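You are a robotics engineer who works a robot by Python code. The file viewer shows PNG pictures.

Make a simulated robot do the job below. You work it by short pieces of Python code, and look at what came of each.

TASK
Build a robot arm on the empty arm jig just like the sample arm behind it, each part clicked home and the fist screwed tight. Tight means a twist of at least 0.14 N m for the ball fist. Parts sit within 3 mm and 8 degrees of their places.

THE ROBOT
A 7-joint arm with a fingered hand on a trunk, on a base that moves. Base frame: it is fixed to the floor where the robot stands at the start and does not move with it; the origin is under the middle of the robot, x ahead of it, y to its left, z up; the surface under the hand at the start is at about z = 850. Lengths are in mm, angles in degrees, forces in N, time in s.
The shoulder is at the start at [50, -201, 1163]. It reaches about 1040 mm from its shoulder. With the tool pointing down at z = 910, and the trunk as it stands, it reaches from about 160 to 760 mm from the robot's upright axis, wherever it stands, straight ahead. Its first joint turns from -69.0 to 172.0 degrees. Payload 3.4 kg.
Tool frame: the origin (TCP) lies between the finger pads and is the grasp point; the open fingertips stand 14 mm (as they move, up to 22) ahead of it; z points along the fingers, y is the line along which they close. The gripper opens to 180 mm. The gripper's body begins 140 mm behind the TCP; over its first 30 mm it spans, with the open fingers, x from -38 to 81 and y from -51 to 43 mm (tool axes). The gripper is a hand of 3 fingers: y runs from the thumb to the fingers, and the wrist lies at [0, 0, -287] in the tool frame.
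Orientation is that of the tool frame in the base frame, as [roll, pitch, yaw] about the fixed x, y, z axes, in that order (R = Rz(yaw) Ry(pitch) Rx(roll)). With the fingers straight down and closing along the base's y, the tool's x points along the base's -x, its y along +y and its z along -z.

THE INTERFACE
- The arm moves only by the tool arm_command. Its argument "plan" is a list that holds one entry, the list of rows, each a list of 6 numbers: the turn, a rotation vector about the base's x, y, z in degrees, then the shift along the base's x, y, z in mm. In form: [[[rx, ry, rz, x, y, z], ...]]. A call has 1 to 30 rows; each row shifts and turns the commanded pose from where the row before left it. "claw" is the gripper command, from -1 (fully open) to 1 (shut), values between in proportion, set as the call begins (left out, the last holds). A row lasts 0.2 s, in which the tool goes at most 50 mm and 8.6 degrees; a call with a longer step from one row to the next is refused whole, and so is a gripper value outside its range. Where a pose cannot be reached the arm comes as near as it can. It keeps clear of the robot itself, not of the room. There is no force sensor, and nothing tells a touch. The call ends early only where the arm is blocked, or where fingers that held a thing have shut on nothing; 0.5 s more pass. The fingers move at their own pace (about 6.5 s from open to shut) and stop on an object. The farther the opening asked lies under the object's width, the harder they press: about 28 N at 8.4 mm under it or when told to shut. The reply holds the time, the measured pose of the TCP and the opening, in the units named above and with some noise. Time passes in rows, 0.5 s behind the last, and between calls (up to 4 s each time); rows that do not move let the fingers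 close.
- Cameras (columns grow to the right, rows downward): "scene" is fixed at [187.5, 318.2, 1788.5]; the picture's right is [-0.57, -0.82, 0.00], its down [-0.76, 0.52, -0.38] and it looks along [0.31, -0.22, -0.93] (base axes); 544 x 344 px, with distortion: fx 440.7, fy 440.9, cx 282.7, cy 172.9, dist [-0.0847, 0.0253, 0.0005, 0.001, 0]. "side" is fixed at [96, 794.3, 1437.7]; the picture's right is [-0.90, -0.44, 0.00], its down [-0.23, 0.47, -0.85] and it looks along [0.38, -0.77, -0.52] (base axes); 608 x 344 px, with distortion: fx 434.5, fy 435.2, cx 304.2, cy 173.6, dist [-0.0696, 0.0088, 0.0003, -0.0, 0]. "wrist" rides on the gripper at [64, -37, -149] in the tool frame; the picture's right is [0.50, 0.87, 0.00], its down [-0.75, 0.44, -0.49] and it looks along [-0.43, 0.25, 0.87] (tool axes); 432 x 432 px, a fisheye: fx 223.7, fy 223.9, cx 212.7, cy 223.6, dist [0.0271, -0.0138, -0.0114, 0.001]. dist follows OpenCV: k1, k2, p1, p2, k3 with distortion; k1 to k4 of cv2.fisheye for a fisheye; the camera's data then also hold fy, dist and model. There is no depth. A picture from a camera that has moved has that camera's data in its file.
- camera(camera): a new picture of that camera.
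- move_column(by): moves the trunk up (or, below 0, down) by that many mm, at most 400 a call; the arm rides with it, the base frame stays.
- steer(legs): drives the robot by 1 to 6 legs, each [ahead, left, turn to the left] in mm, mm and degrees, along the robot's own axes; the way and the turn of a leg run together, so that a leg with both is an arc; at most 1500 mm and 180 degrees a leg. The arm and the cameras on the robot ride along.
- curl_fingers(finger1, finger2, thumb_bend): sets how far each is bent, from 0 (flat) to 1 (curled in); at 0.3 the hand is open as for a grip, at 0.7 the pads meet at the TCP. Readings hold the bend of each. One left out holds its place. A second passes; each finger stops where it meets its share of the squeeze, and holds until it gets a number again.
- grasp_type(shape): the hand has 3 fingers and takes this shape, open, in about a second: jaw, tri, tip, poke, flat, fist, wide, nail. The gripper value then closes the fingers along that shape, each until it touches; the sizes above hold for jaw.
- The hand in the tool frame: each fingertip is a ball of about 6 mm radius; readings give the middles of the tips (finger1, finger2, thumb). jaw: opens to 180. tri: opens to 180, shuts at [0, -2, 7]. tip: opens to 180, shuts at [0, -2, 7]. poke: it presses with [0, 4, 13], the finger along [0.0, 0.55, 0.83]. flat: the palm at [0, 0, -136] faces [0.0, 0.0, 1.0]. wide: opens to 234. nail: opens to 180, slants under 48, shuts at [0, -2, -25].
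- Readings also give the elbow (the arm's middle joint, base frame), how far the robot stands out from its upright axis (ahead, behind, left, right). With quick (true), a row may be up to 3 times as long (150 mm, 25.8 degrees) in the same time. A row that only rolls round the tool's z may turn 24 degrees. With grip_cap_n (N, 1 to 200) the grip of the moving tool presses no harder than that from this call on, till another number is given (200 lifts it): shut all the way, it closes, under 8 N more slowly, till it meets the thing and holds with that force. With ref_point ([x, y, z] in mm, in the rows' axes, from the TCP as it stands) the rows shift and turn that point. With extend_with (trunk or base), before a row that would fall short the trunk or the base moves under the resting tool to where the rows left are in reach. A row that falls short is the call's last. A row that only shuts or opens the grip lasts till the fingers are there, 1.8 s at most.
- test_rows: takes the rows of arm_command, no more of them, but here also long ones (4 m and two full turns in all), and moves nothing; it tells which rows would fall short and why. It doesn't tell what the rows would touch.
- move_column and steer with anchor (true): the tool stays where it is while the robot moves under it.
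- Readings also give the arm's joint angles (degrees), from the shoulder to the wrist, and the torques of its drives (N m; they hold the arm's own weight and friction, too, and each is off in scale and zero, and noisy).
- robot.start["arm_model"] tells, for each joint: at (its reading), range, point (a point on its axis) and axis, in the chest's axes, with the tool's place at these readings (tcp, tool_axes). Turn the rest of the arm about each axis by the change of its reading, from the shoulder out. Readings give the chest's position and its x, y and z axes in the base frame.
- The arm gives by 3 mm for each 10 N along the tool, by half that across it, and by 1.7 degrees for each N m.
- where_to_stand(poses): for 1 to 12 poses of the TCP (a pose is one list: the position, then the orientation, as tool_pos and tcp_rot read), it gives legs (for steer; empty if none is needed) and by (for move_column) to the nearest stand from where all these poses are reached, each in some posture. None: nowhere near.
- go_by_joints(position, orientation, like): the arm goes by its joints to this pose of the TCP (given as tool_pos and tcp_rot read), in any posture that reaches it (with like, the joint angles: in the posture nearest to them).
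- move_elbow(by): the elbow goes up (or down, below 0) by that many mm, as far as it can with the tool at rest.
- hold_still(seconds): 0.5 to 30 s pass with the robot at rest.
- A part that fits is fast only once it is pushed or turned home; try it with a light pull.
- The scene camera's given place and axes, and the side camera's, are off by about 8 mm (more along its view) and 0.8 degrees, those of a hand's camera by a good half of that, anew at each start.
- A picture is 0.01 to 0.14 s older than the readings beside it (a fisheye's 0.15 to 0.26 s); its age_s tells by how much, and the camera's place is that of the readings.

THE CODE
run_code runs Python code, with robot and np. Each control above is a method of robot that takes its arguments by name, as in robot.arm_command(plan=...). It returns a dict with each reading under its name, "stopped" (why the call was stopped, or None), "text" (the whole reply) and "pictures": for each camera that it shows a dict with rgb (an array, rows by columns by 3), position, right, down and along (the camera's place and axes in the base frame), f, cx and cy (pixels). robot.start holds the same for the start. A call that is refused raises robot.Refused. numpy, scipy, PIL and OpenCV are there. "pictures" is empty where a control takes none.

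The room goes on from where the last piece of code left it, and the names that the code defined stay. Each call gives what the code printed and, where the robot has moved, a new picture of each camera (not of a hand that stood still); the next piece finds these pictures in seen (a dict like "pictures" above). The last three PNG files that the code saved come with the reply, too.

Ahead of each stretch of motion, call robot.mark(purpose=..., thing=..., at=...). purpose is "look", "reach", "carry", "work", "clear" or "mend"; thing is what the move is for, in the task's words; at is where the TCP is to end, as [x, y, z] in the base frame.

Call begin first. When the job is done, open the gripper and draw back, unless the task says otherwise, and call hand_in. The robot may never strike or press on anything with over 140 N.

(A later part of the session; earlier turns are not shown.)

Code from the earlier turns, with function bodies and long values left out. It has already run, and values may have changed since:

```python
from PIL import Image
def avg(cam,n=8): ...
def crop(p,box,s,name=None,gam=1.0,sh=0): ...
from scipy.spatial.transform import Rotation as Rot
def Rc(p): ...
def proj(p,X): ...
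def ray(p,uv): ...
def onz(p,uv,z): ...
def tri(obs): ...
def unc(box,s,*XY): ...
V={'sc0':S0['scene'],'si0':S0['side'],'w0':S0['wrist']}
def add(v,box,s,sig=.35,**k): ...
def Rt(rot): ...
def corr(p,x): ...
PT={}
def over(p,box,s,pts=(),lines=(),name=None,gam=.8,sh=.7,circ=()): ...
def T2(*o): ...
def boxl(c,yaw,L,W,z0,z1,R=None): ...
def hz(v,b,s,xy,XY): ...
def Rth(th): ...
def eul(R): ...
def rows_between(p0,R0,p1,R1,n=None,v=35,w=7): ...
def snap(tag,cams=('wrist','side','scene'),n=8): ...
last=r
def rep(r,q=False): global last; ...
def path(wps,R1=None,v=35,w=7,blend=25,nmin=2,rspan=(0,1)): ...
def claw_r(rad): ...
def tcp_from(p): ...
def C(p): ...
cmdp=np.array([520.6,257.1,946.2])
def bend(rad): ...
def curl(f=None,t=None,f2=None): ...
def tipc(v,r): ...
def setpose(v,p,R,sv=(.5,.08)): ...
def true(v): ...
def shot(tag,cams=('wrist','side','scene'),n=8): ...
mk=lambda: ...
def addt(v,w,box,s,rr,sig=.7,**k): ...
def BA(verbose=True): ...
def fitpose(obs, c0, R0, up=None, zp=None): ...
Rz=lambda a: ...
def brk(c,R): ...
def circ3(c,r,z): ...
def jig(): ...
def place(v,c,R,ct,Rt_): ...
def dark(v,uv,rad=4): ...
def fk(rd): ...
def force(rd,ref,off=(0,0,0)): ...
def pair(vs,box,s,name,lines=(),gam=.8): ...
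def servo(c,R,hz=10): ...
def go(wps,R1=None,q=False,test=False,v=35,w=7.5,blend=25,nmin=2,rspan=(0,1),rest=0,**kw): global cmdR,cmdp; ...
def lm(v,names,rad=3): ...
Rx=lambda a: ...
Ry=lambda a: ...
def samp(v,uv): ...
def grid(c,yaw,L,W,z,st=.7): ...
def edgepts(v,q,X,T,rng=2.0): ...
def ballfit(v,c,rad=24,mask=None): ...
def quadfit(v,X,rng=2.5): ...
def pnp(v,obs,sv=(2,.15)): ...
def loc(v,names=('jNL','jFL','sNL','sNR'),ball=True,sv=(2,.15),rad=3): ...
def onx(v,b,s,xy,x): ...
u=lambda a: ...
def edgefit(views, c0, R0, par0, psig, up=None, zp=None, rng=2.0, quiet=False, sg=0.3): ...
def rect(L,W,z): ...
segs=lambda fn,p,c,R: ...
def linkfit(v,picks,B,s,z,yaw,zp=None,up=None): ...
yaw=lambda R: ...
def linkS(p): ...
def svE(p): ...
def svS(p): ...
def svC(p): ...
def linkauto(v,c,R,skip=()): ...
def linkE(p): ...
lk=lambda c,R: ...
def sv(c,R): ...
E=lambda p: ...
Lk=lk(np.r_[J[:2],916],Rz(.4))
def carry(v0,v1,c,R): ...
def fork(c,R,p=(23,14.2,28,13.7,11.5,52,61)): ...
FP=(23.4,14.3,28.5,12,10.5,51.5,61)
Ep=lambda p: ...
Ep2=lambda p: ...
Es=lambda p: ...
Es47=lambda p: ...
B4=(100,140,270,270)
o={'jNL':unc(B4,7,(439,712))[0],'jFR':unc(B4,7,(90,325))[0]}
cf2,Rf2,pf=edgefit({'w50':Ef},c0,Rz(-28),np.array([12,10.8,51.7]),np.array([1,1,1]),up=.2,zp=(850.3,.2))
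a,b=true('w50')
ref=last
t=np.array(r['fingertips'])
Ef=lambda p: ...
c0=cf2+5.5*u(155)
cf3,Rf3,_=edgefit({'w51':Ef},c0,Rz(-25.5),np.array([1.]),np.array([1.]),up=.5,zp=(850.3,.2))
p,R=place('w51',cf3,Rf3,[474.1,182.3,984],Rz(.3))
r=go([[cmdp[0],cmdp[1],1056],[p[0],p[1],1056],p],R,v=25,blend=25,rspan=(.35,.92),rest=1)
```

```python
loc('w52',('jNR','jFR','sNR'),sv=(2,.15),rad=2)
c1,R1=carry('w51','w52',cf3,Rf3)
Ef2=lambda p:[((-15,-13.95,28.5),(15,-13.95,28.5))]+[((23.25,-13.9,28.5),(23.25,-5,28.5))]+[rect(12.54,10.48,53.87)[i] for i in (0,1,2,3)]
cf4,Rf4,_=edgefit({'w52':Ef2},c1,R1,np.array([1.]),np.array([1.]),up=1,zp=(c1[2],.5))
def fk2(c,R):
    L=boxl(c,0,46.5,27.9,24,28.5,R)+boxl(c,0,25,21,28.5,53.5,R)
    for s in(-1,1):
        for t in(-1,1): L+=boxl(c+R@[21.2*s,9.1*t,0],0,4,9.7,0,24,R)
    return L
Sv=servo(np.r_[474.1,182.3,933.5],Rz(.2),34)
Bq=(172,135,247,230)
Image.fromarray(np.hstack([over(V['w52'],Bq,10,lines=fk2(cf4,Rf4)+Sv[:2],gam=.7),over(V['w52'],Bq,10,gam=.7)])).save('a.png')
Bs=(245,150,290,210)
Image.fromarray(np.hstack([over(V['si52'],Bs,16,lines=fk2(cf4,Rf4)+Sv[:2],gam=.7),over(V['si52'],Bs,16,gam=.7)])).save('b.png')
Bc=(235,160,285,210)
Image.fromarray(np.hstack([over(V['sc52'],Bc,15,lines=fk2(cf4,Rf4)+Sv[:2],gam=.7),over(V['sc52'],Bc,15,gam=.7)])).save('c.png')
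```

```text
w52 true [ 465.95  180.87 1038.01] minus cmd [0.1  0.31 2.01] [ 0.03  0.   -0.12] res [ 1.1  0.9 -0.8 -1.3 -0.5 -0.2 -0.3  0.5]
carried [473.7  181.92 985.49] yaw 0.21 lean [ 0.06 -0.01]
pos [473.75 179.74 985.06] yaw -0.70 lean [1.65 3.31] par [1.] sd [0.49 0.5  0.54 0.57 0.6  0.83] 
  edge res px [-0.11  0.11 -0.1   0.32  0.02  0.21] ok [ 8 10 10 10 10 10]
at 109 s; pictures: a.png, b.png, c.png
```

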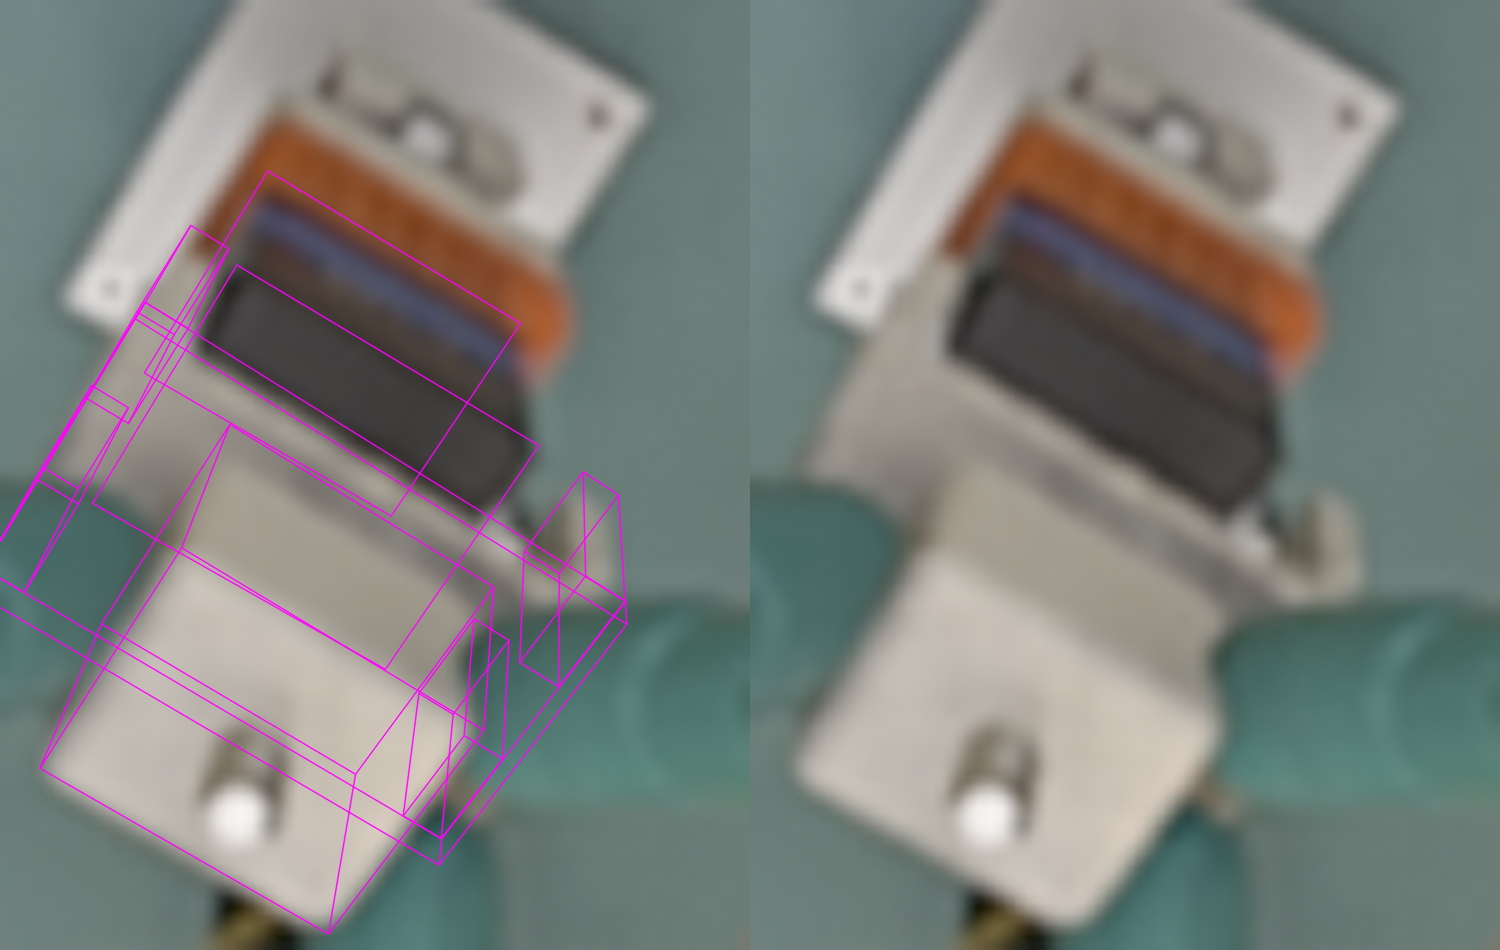

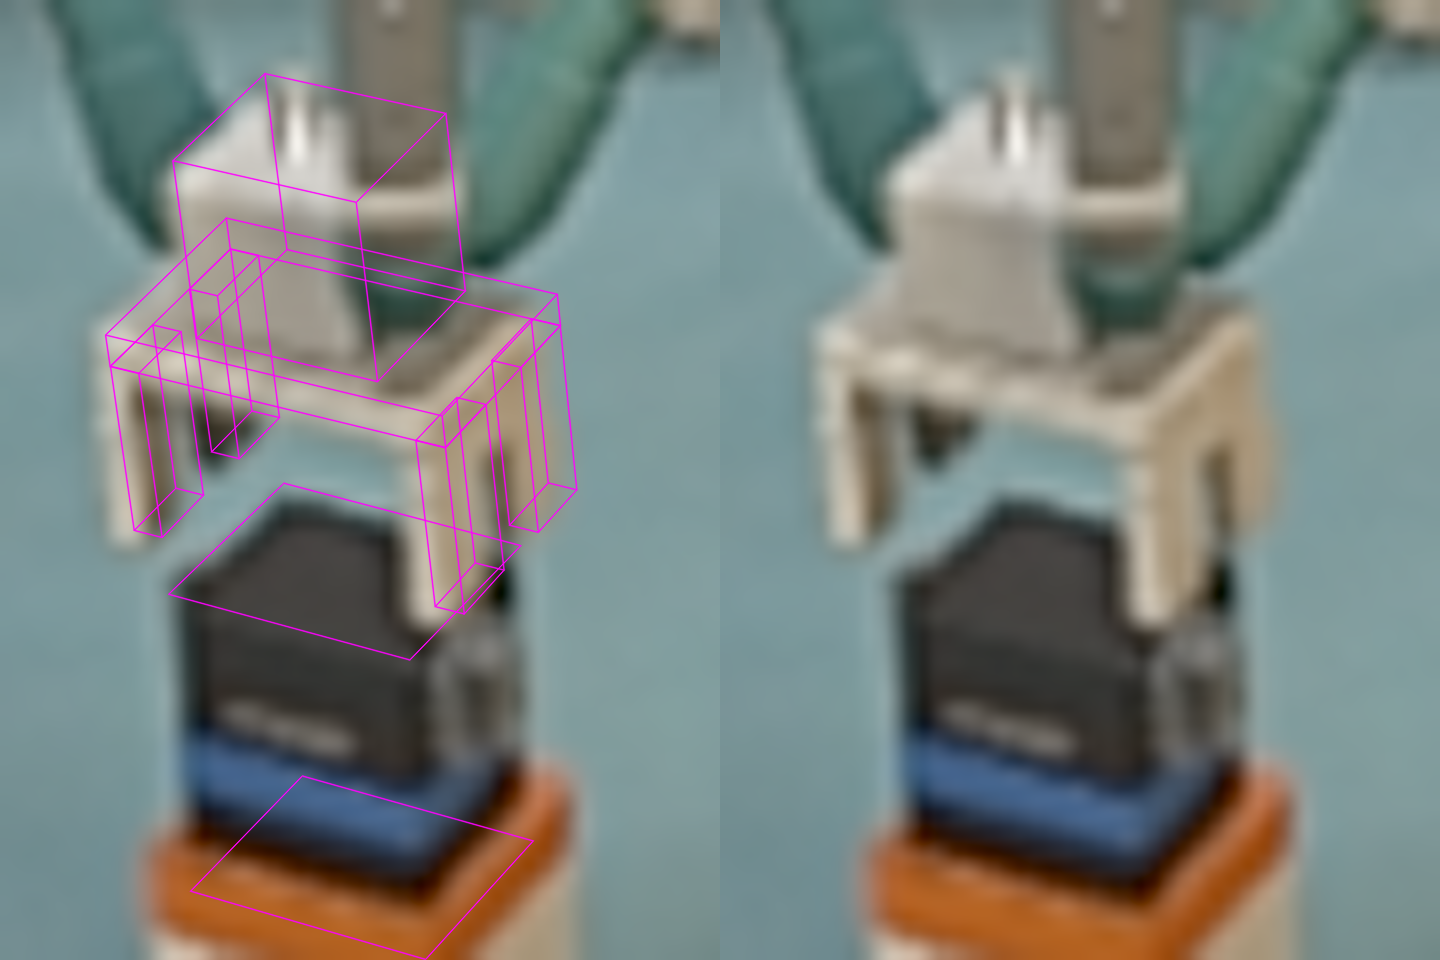

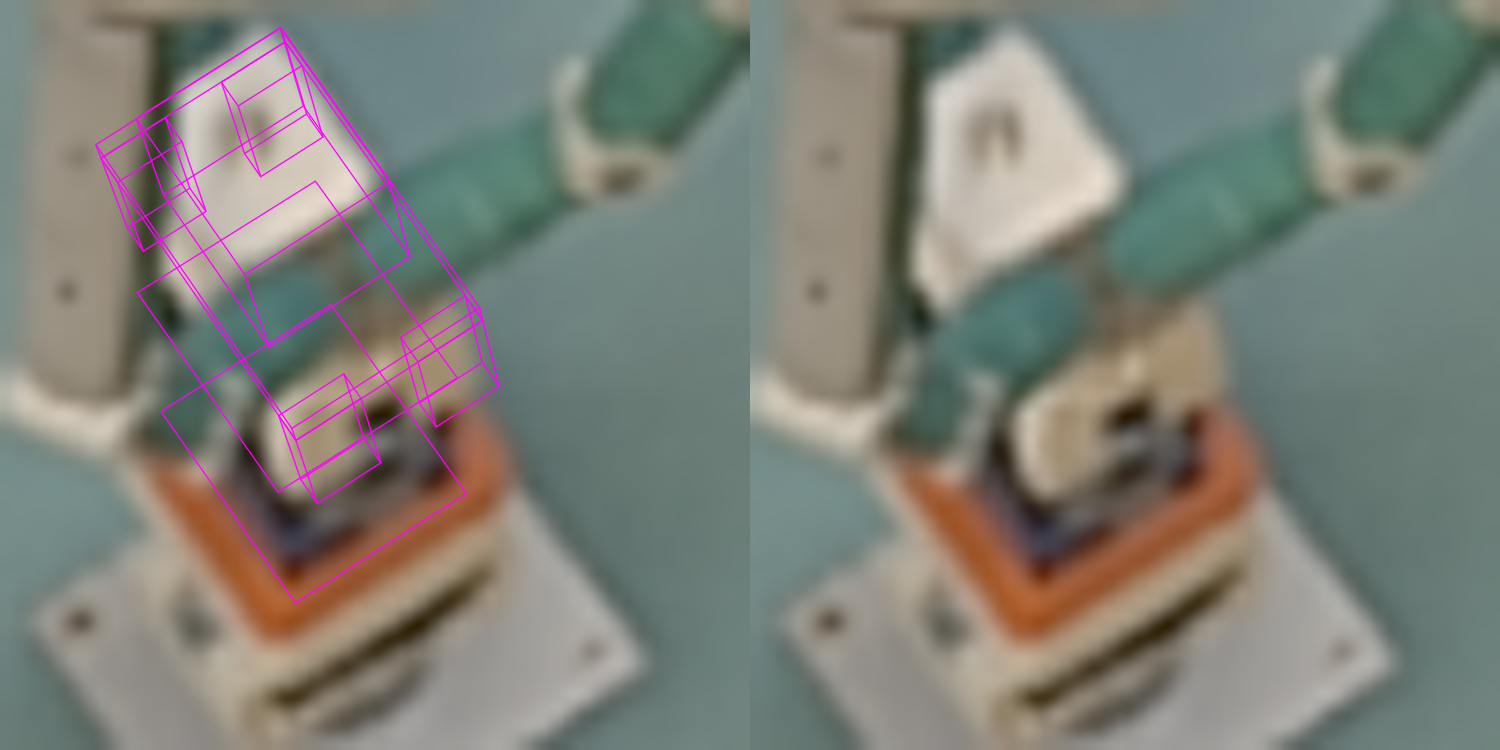

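```python
Image.fromarray(np.hstack([over(V['w51'],Bq,10,lines=fk2(cf3,Rf3),gam=.7),over(V['w52'],Bq,10,lines=fk2(c1,R1),gam=.7)])).save('a.png')
Image.fromarray(np.hstack([over(V['si52'],Bs,16,lines=fk2(c1,R1)+Sv[:2],gam=.7),over(V['sc52'],(238,160,283,220),16,lines=fk2(c1,R1)+Lk,gam=.7)])).save('b.png')
```

```text
at 109 s; pictures: a.png, b.png
```

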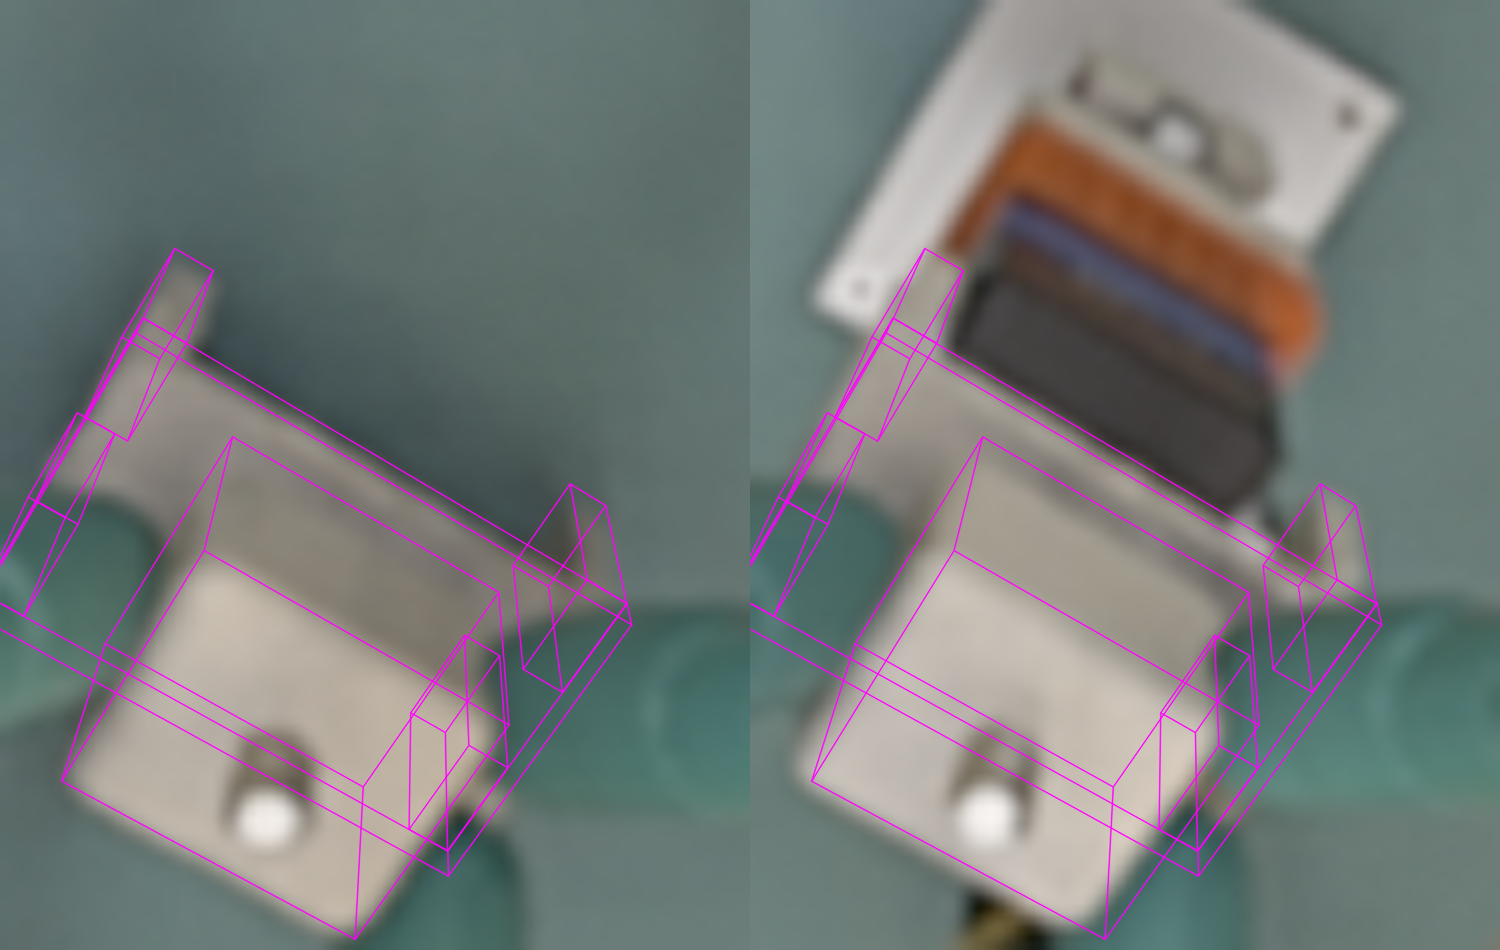

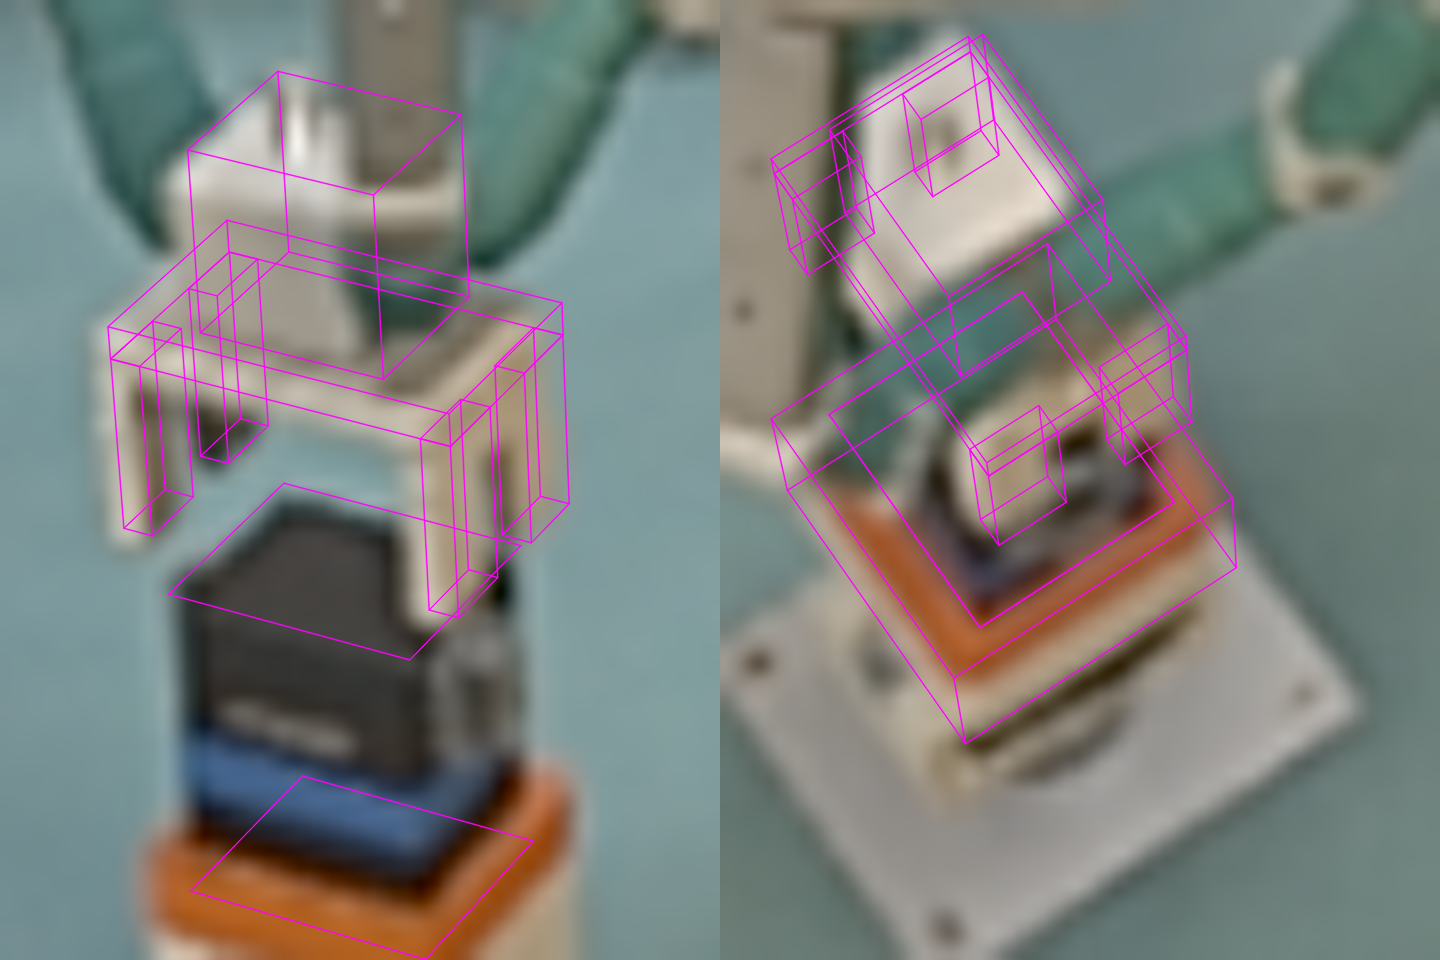

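```python
Ew=lambda p:[((-15,-13.95,p[0]),(15,-13.95,p[0])),((23.25,-13.9,28.5),(23.25,-5,28.5)),((-p[1],-13.9,2),(-p[1],-13.9,18)),((p[2],-13.9,2),(p[2],-13.9,12))]+[rect(p[3],p[4],p[5])[i] for i in (0,1,2,3)]
Esi=lambda p:[((23.25,13.9,2),(23.25,13.9,26)),((-23.25,-13.9,2),(-23.25,-13.9,24)),((-p[6],13.9,2),(-p[6],13.9,20)),((-15,13.9,p[0]),(0,13.9,p[0]))]
p0=np.array([25,23,18.5,12.5,10.5,53.5,18.8])
cA,RA,pA=edgefit({'w51':Ew,'si51':Esi},cf3,Rf3,p0,np.ones(7)*1.,up=.2,zp=(850.3,.2))
cB,RB,pB=edgefit({'w52':Ew,'si52':Esi},c1+[.8,.3,0],Ry(1.3)@R1,pA,np.ones(7)*.02,up=3)
cB2,RB2,pB=edgefit({'w52':Ew},c1+[.8,.3,0],Ry(1.3)@R1,pA,np.ones(7)*.02,up=3,zp=(985.3,.7))
Image.fromarray(np.hstack([over(V['w51'],Bq,10,lines=fk2(cA,RA),gam=.7),over(V['w52'],Bq,10,lines=fk2(cB,RB),gam=.7)])).save('a.png')
Image.fromarray(np.hstack([over(V['si52'],Bs,16,lines=fk2(cB,RB)+Sv[:2],gam=.7),over(V['sc52'],(238,160,283,220),16,lines=fk2(cB,RB)+Lk,gam=.7)])).save('b.png')
```

```text
pos [412.74 148.39 850.27] yaw -27.21 lean [0.01 0.  ] par [24.91 23.05 18.5  12.31 10.6  52.71 18.81] sd [0.16 0.21 0.2  0.2  0.18 0.55] 
  edge res px [ 0.09 -0.05  0.   -0.    0.02 -0.   -0.02 -0.01 -0.78  0.2  -0.    0.12] ok [10 10  2 10 10 10 10 10  9 10 10 10]
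pos [474.6  180.94 988.33] yaw -1.91 lean [1.29 1.09] par [24.91 23.05 18.5  12.31 10.59 52.71 18.81] sd [0.25 0.37 0.41 0.46 0.31 0.55] 
  edge res px [ 0.1   0.46  0.18 -0.07  0.5   0.31  0.34  0.13 -0.23  0.54  0.41 -0.41] ok [ 9  9 10 10 10 10 10 10  8 10 10 10]
pos [473.84 181.44 984.99] yaw -0.12 lean [1.43 2.18] par [24.91 23.05 18.5  12.32 10.6  52.71 18.81] sd [0.25 0.33 0.53 0.46 0.31 0.59] 
  edge res px [ 0.03  0.22  0.03 -0.15  0.13 -0.05  0.09 -0.13] ok [ 9 10 10 10 10 10 10 10]
at 109 s; pictures: a.png, b.png
```

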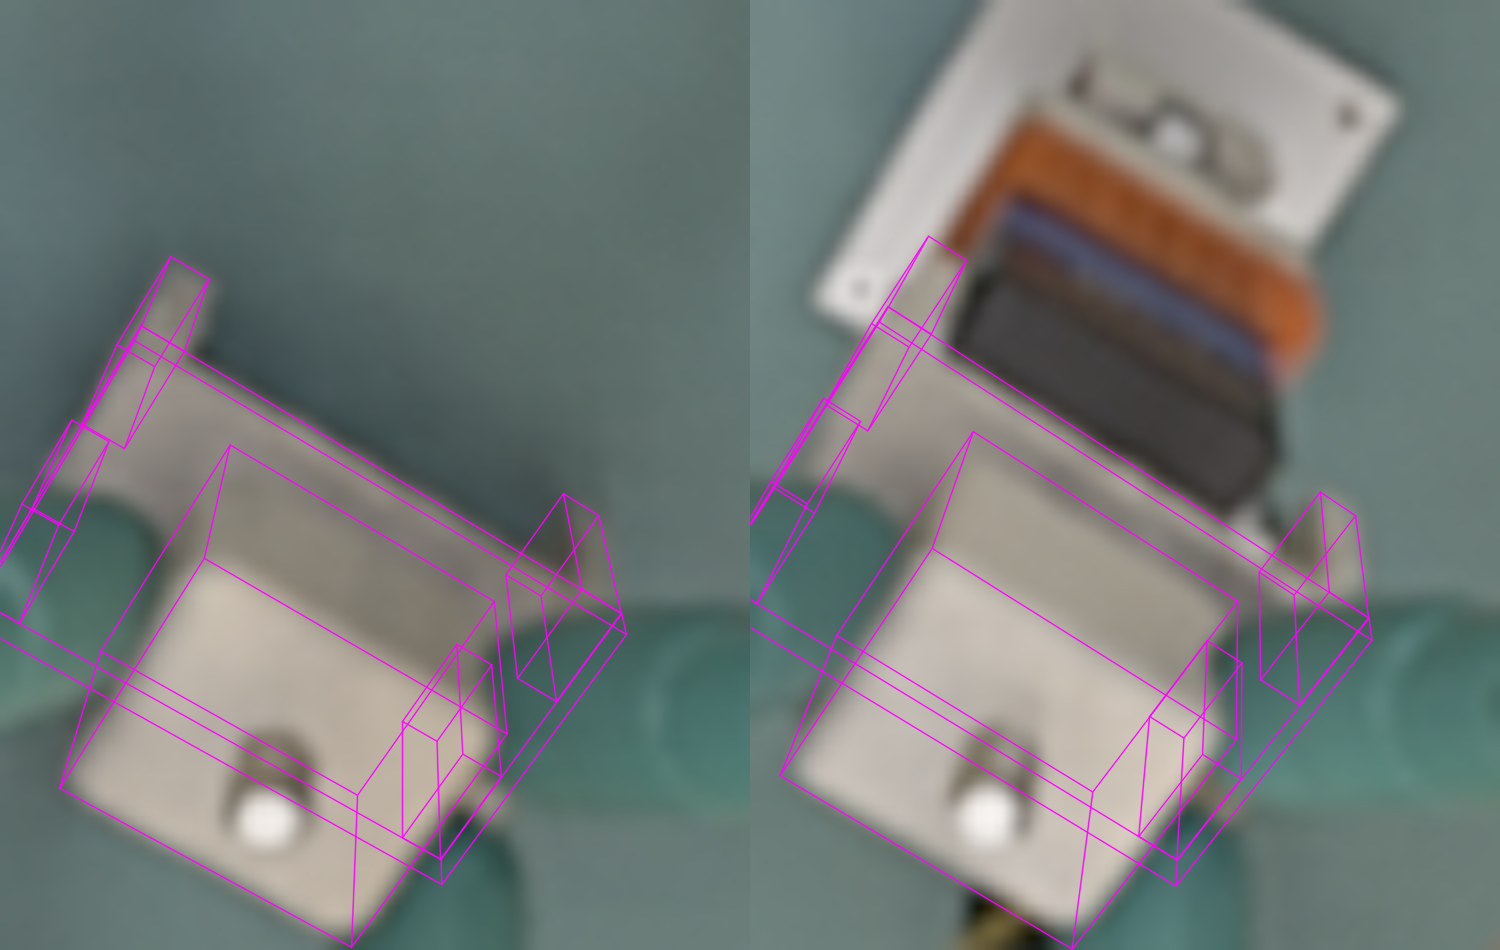

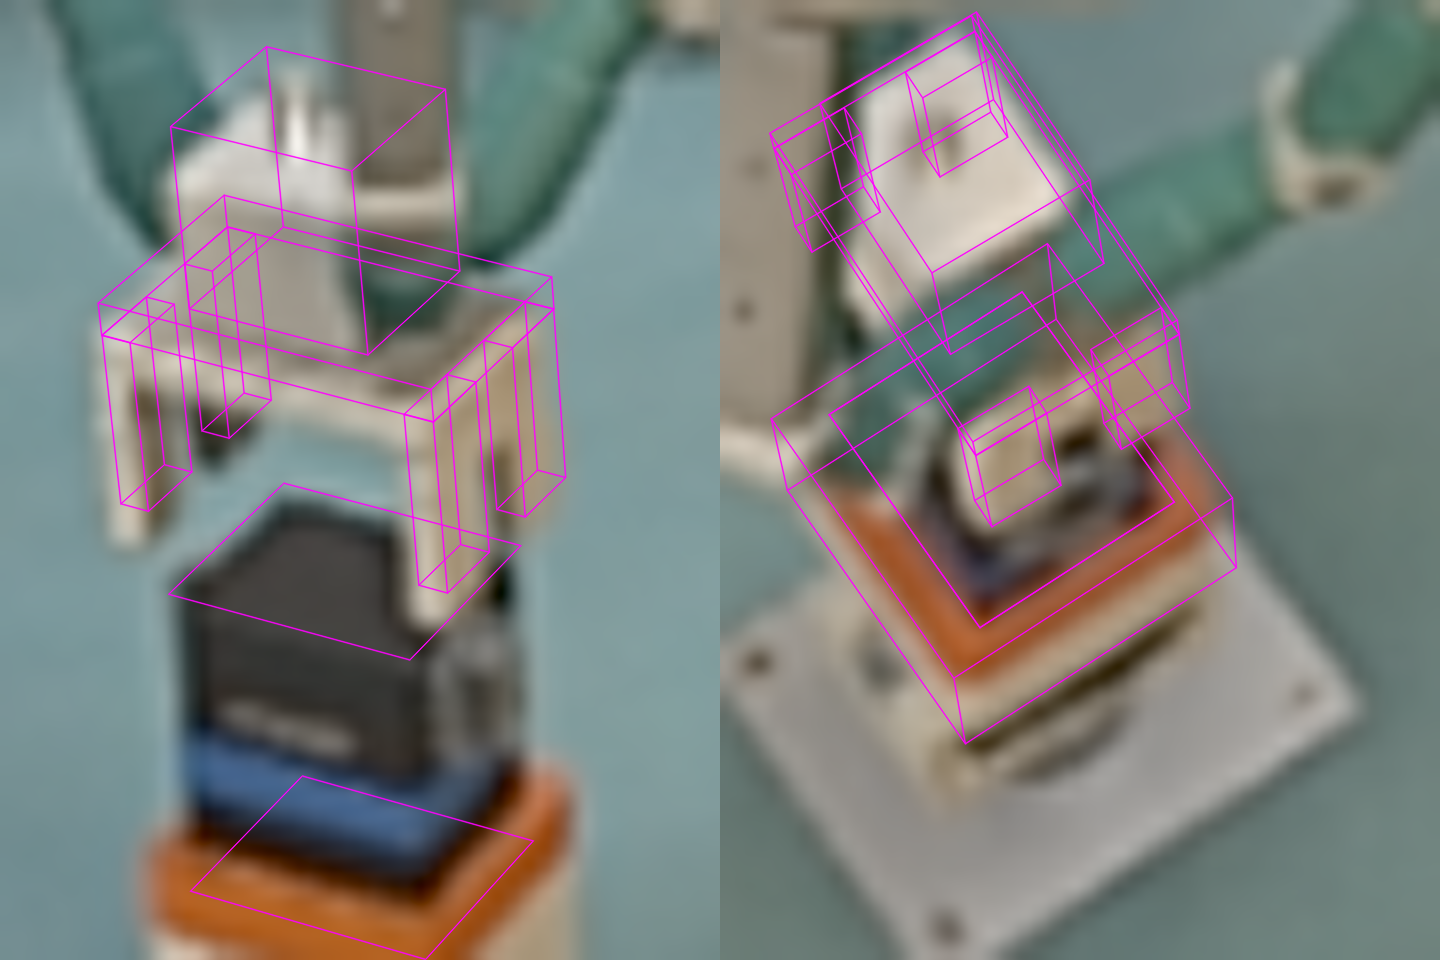

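```python
cE=np.array([474.3,182.0,984.6]);RE=Rot.from_rotvec([-.7,1.3,0],degrees=True).as_matrix()@Rz(-.3);print(np.degrees(RE[:2,2]))
p,R=place('w52',cE,RE,[474.1,182.3,977.5],Rz(.2));print(p,eul(R));ref=last
r=go(p,R,v=3,rest=1);force(r,ref);shot(53);loc('w53',('jNR','jFR','sNR'),sv=(2,.15),rad=2)
c1,R1=carry('w52','w53',cE,RE)
def show(n,c1,R1):
    Image.fromarray(np.hstack([over(V['w%d'%n],Bq,10,lines=fk2(c1,R1)+Sv[1:2],gam=.7),over(V['w%d'%n],Bq,10,gam=.7)])).save('a.png')
    Image.fromarray(np.hstack([over(V['si%d'%n],Bs,16,lines=fk2(c1,R1)+Sv[1:2],gam=.7),over(V['si%d'%n],Bs,16,gam=.7)])).save('b.png')
    Image.fromarray(np.hstack([over(V['sc%d'%n],Bc,15,lines=fk2(c1,R1)+Sv[1:2],gam=.7),over(V['sc%d'%n],Bc,15,gam=.7)])).save('c.png')
show(53,c1,R1)
```

```text
[1.3 0.7]
[ 464.45  180.13 1028.69] [-178.36    1.12  -87.46]
t 110.1 stop None cmd [ 464.45  180.13 1028.69] pos [463.0, 177.8, 1027.8] err [-1.45 -2.33 -0.89] roterr [0.07 0.24 0.07]
   gap 19.1 bend [0.68, 0.68, 0.63] tips [[8.4, 6.6, 7.2], [-8.0, 6.6, 8.4], [0.8, -25.4, 8.4]] 
   q [111.7, 38.9, -79.9, 126.4, 110.4, -97.3, -92.4] tq [17.08, -1.71, 13.09, -0.95, -0.92, 0.09, 0.28]
   force on hand [-0.31  0.09  0.34] dq7 torque -0.06 fk shift [-1.26 -1.16 -8.31]
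w53 true [ 464.45  179.8  1028.09] minus cmd [-0.   -0.33 -0.6 ] [ 0.   -0.   -0.02] res [ 0.8  0.3 -0.3 -0.4 -0.3 -0.4 -0.4  0.2]
carried [474.   181.65 974.9 ] yaw 0.30 lean [-0.01  0.02]
at 110 s; pictures: scene, wrist, side, a.png, b.png, c.png
```

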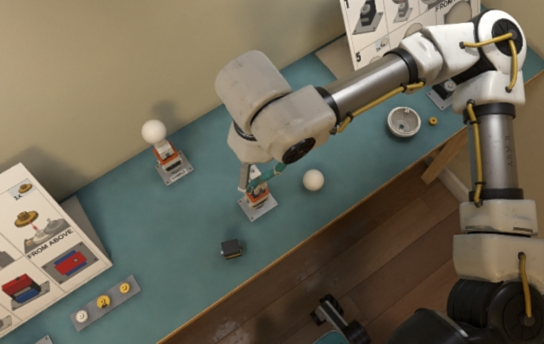

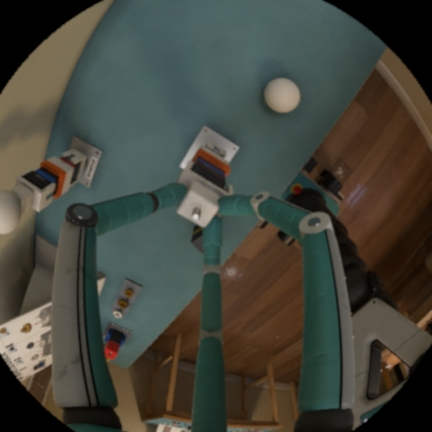

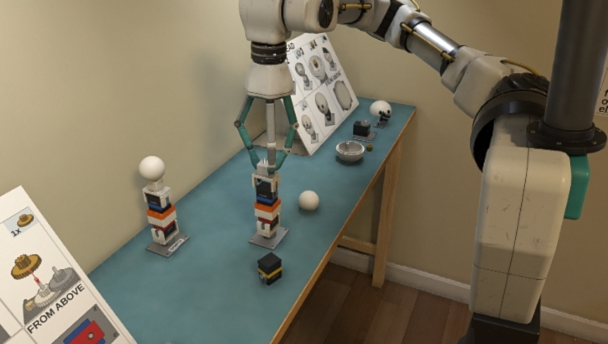

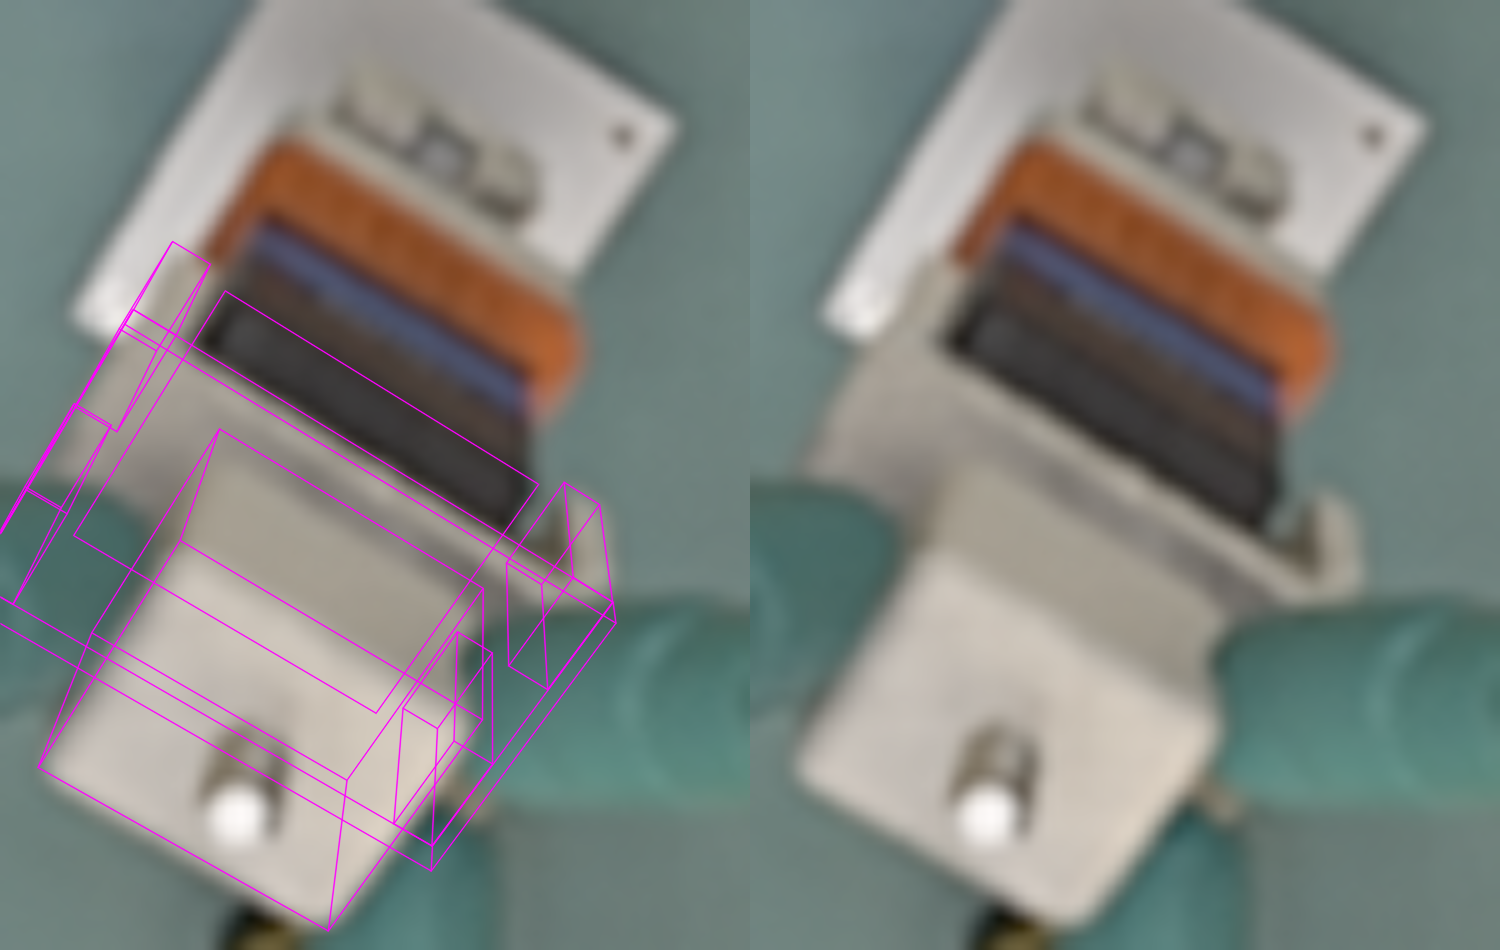

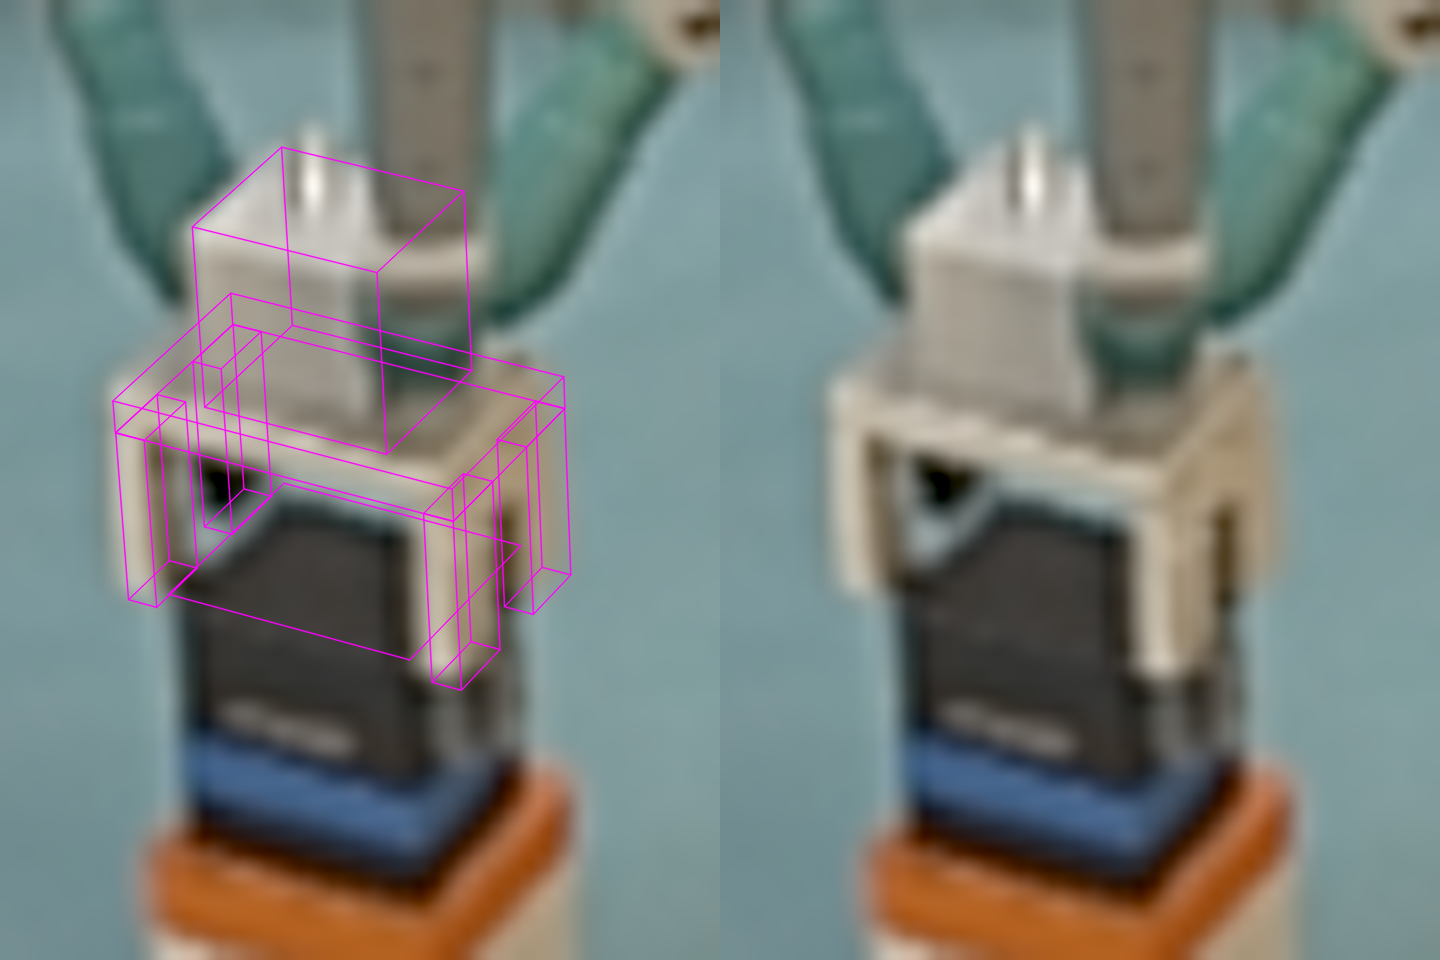

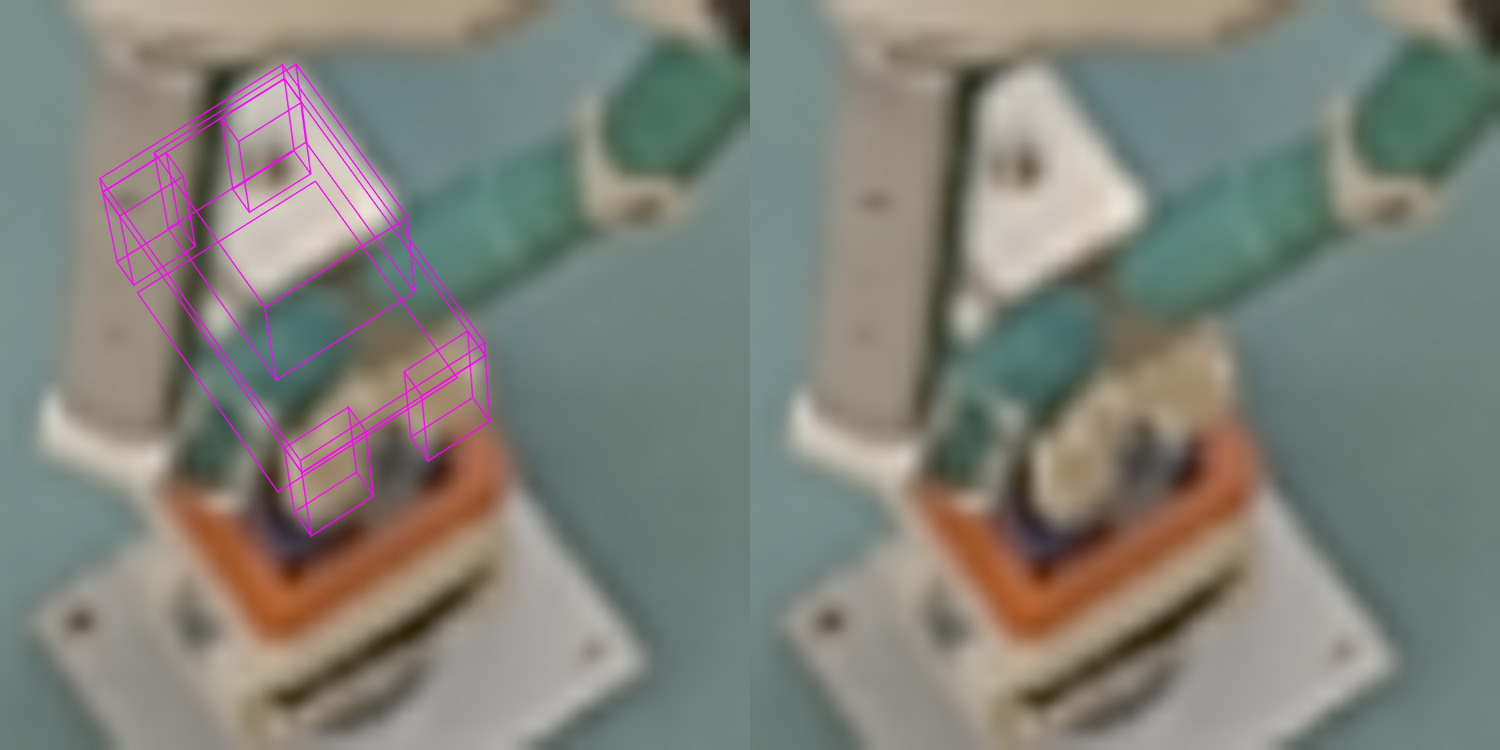

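```python
ref=last
r=go(cmdp+[-.2,.2,-9],v=2.5,rest=1);force(r,ref);shot(54);loc('w54',('jNR','jFR','sNR'),sv=(2,.15),rad=2)
c1,R1=carry('w52','w54',cE,RE);show(54,c1,R1)
```

```text
t 111.6 stop None cmd [ 464.25  180.33 1019.69] pos [461.3, 180.4, 1019.1] err [-2.95  0.07 -0.59] roterr [0.07 0.24 0.07]
   gap 19.1 bend [0.68, 0.68, 0.63] tips [[8.4, 6.6, 7.2], [-8.0, 6.6, 8.4], [0.8, -25.4, 8.4]] 
   q [110.8, 39.0, -80.3, 127.2, 109.3, -96.7, -92.0] tq [17.08, -2.37, 13.16, -0.79, -0.88, -0.06, 0.27]
   force on hand [ 0.31  0.39 -0.28] dq7 torque -0.01 fk shift [-1.    1.12 -9.01]
w54 true [ 463.33  180.5  1018.64] minus cmd [-0.93  0.18 -1.04] [ 0.02  0.02 -0.09] res [ 2.3  0.7 -1.5 -1.6 -0.2 -0.1 -0.8  0.9]
carried [472.85 182.36 965.45] yaw 0.23 lean [0.02 0.01]
at 112 s; pictures: scene, wrist, side, a.png, b.png, c.png
```

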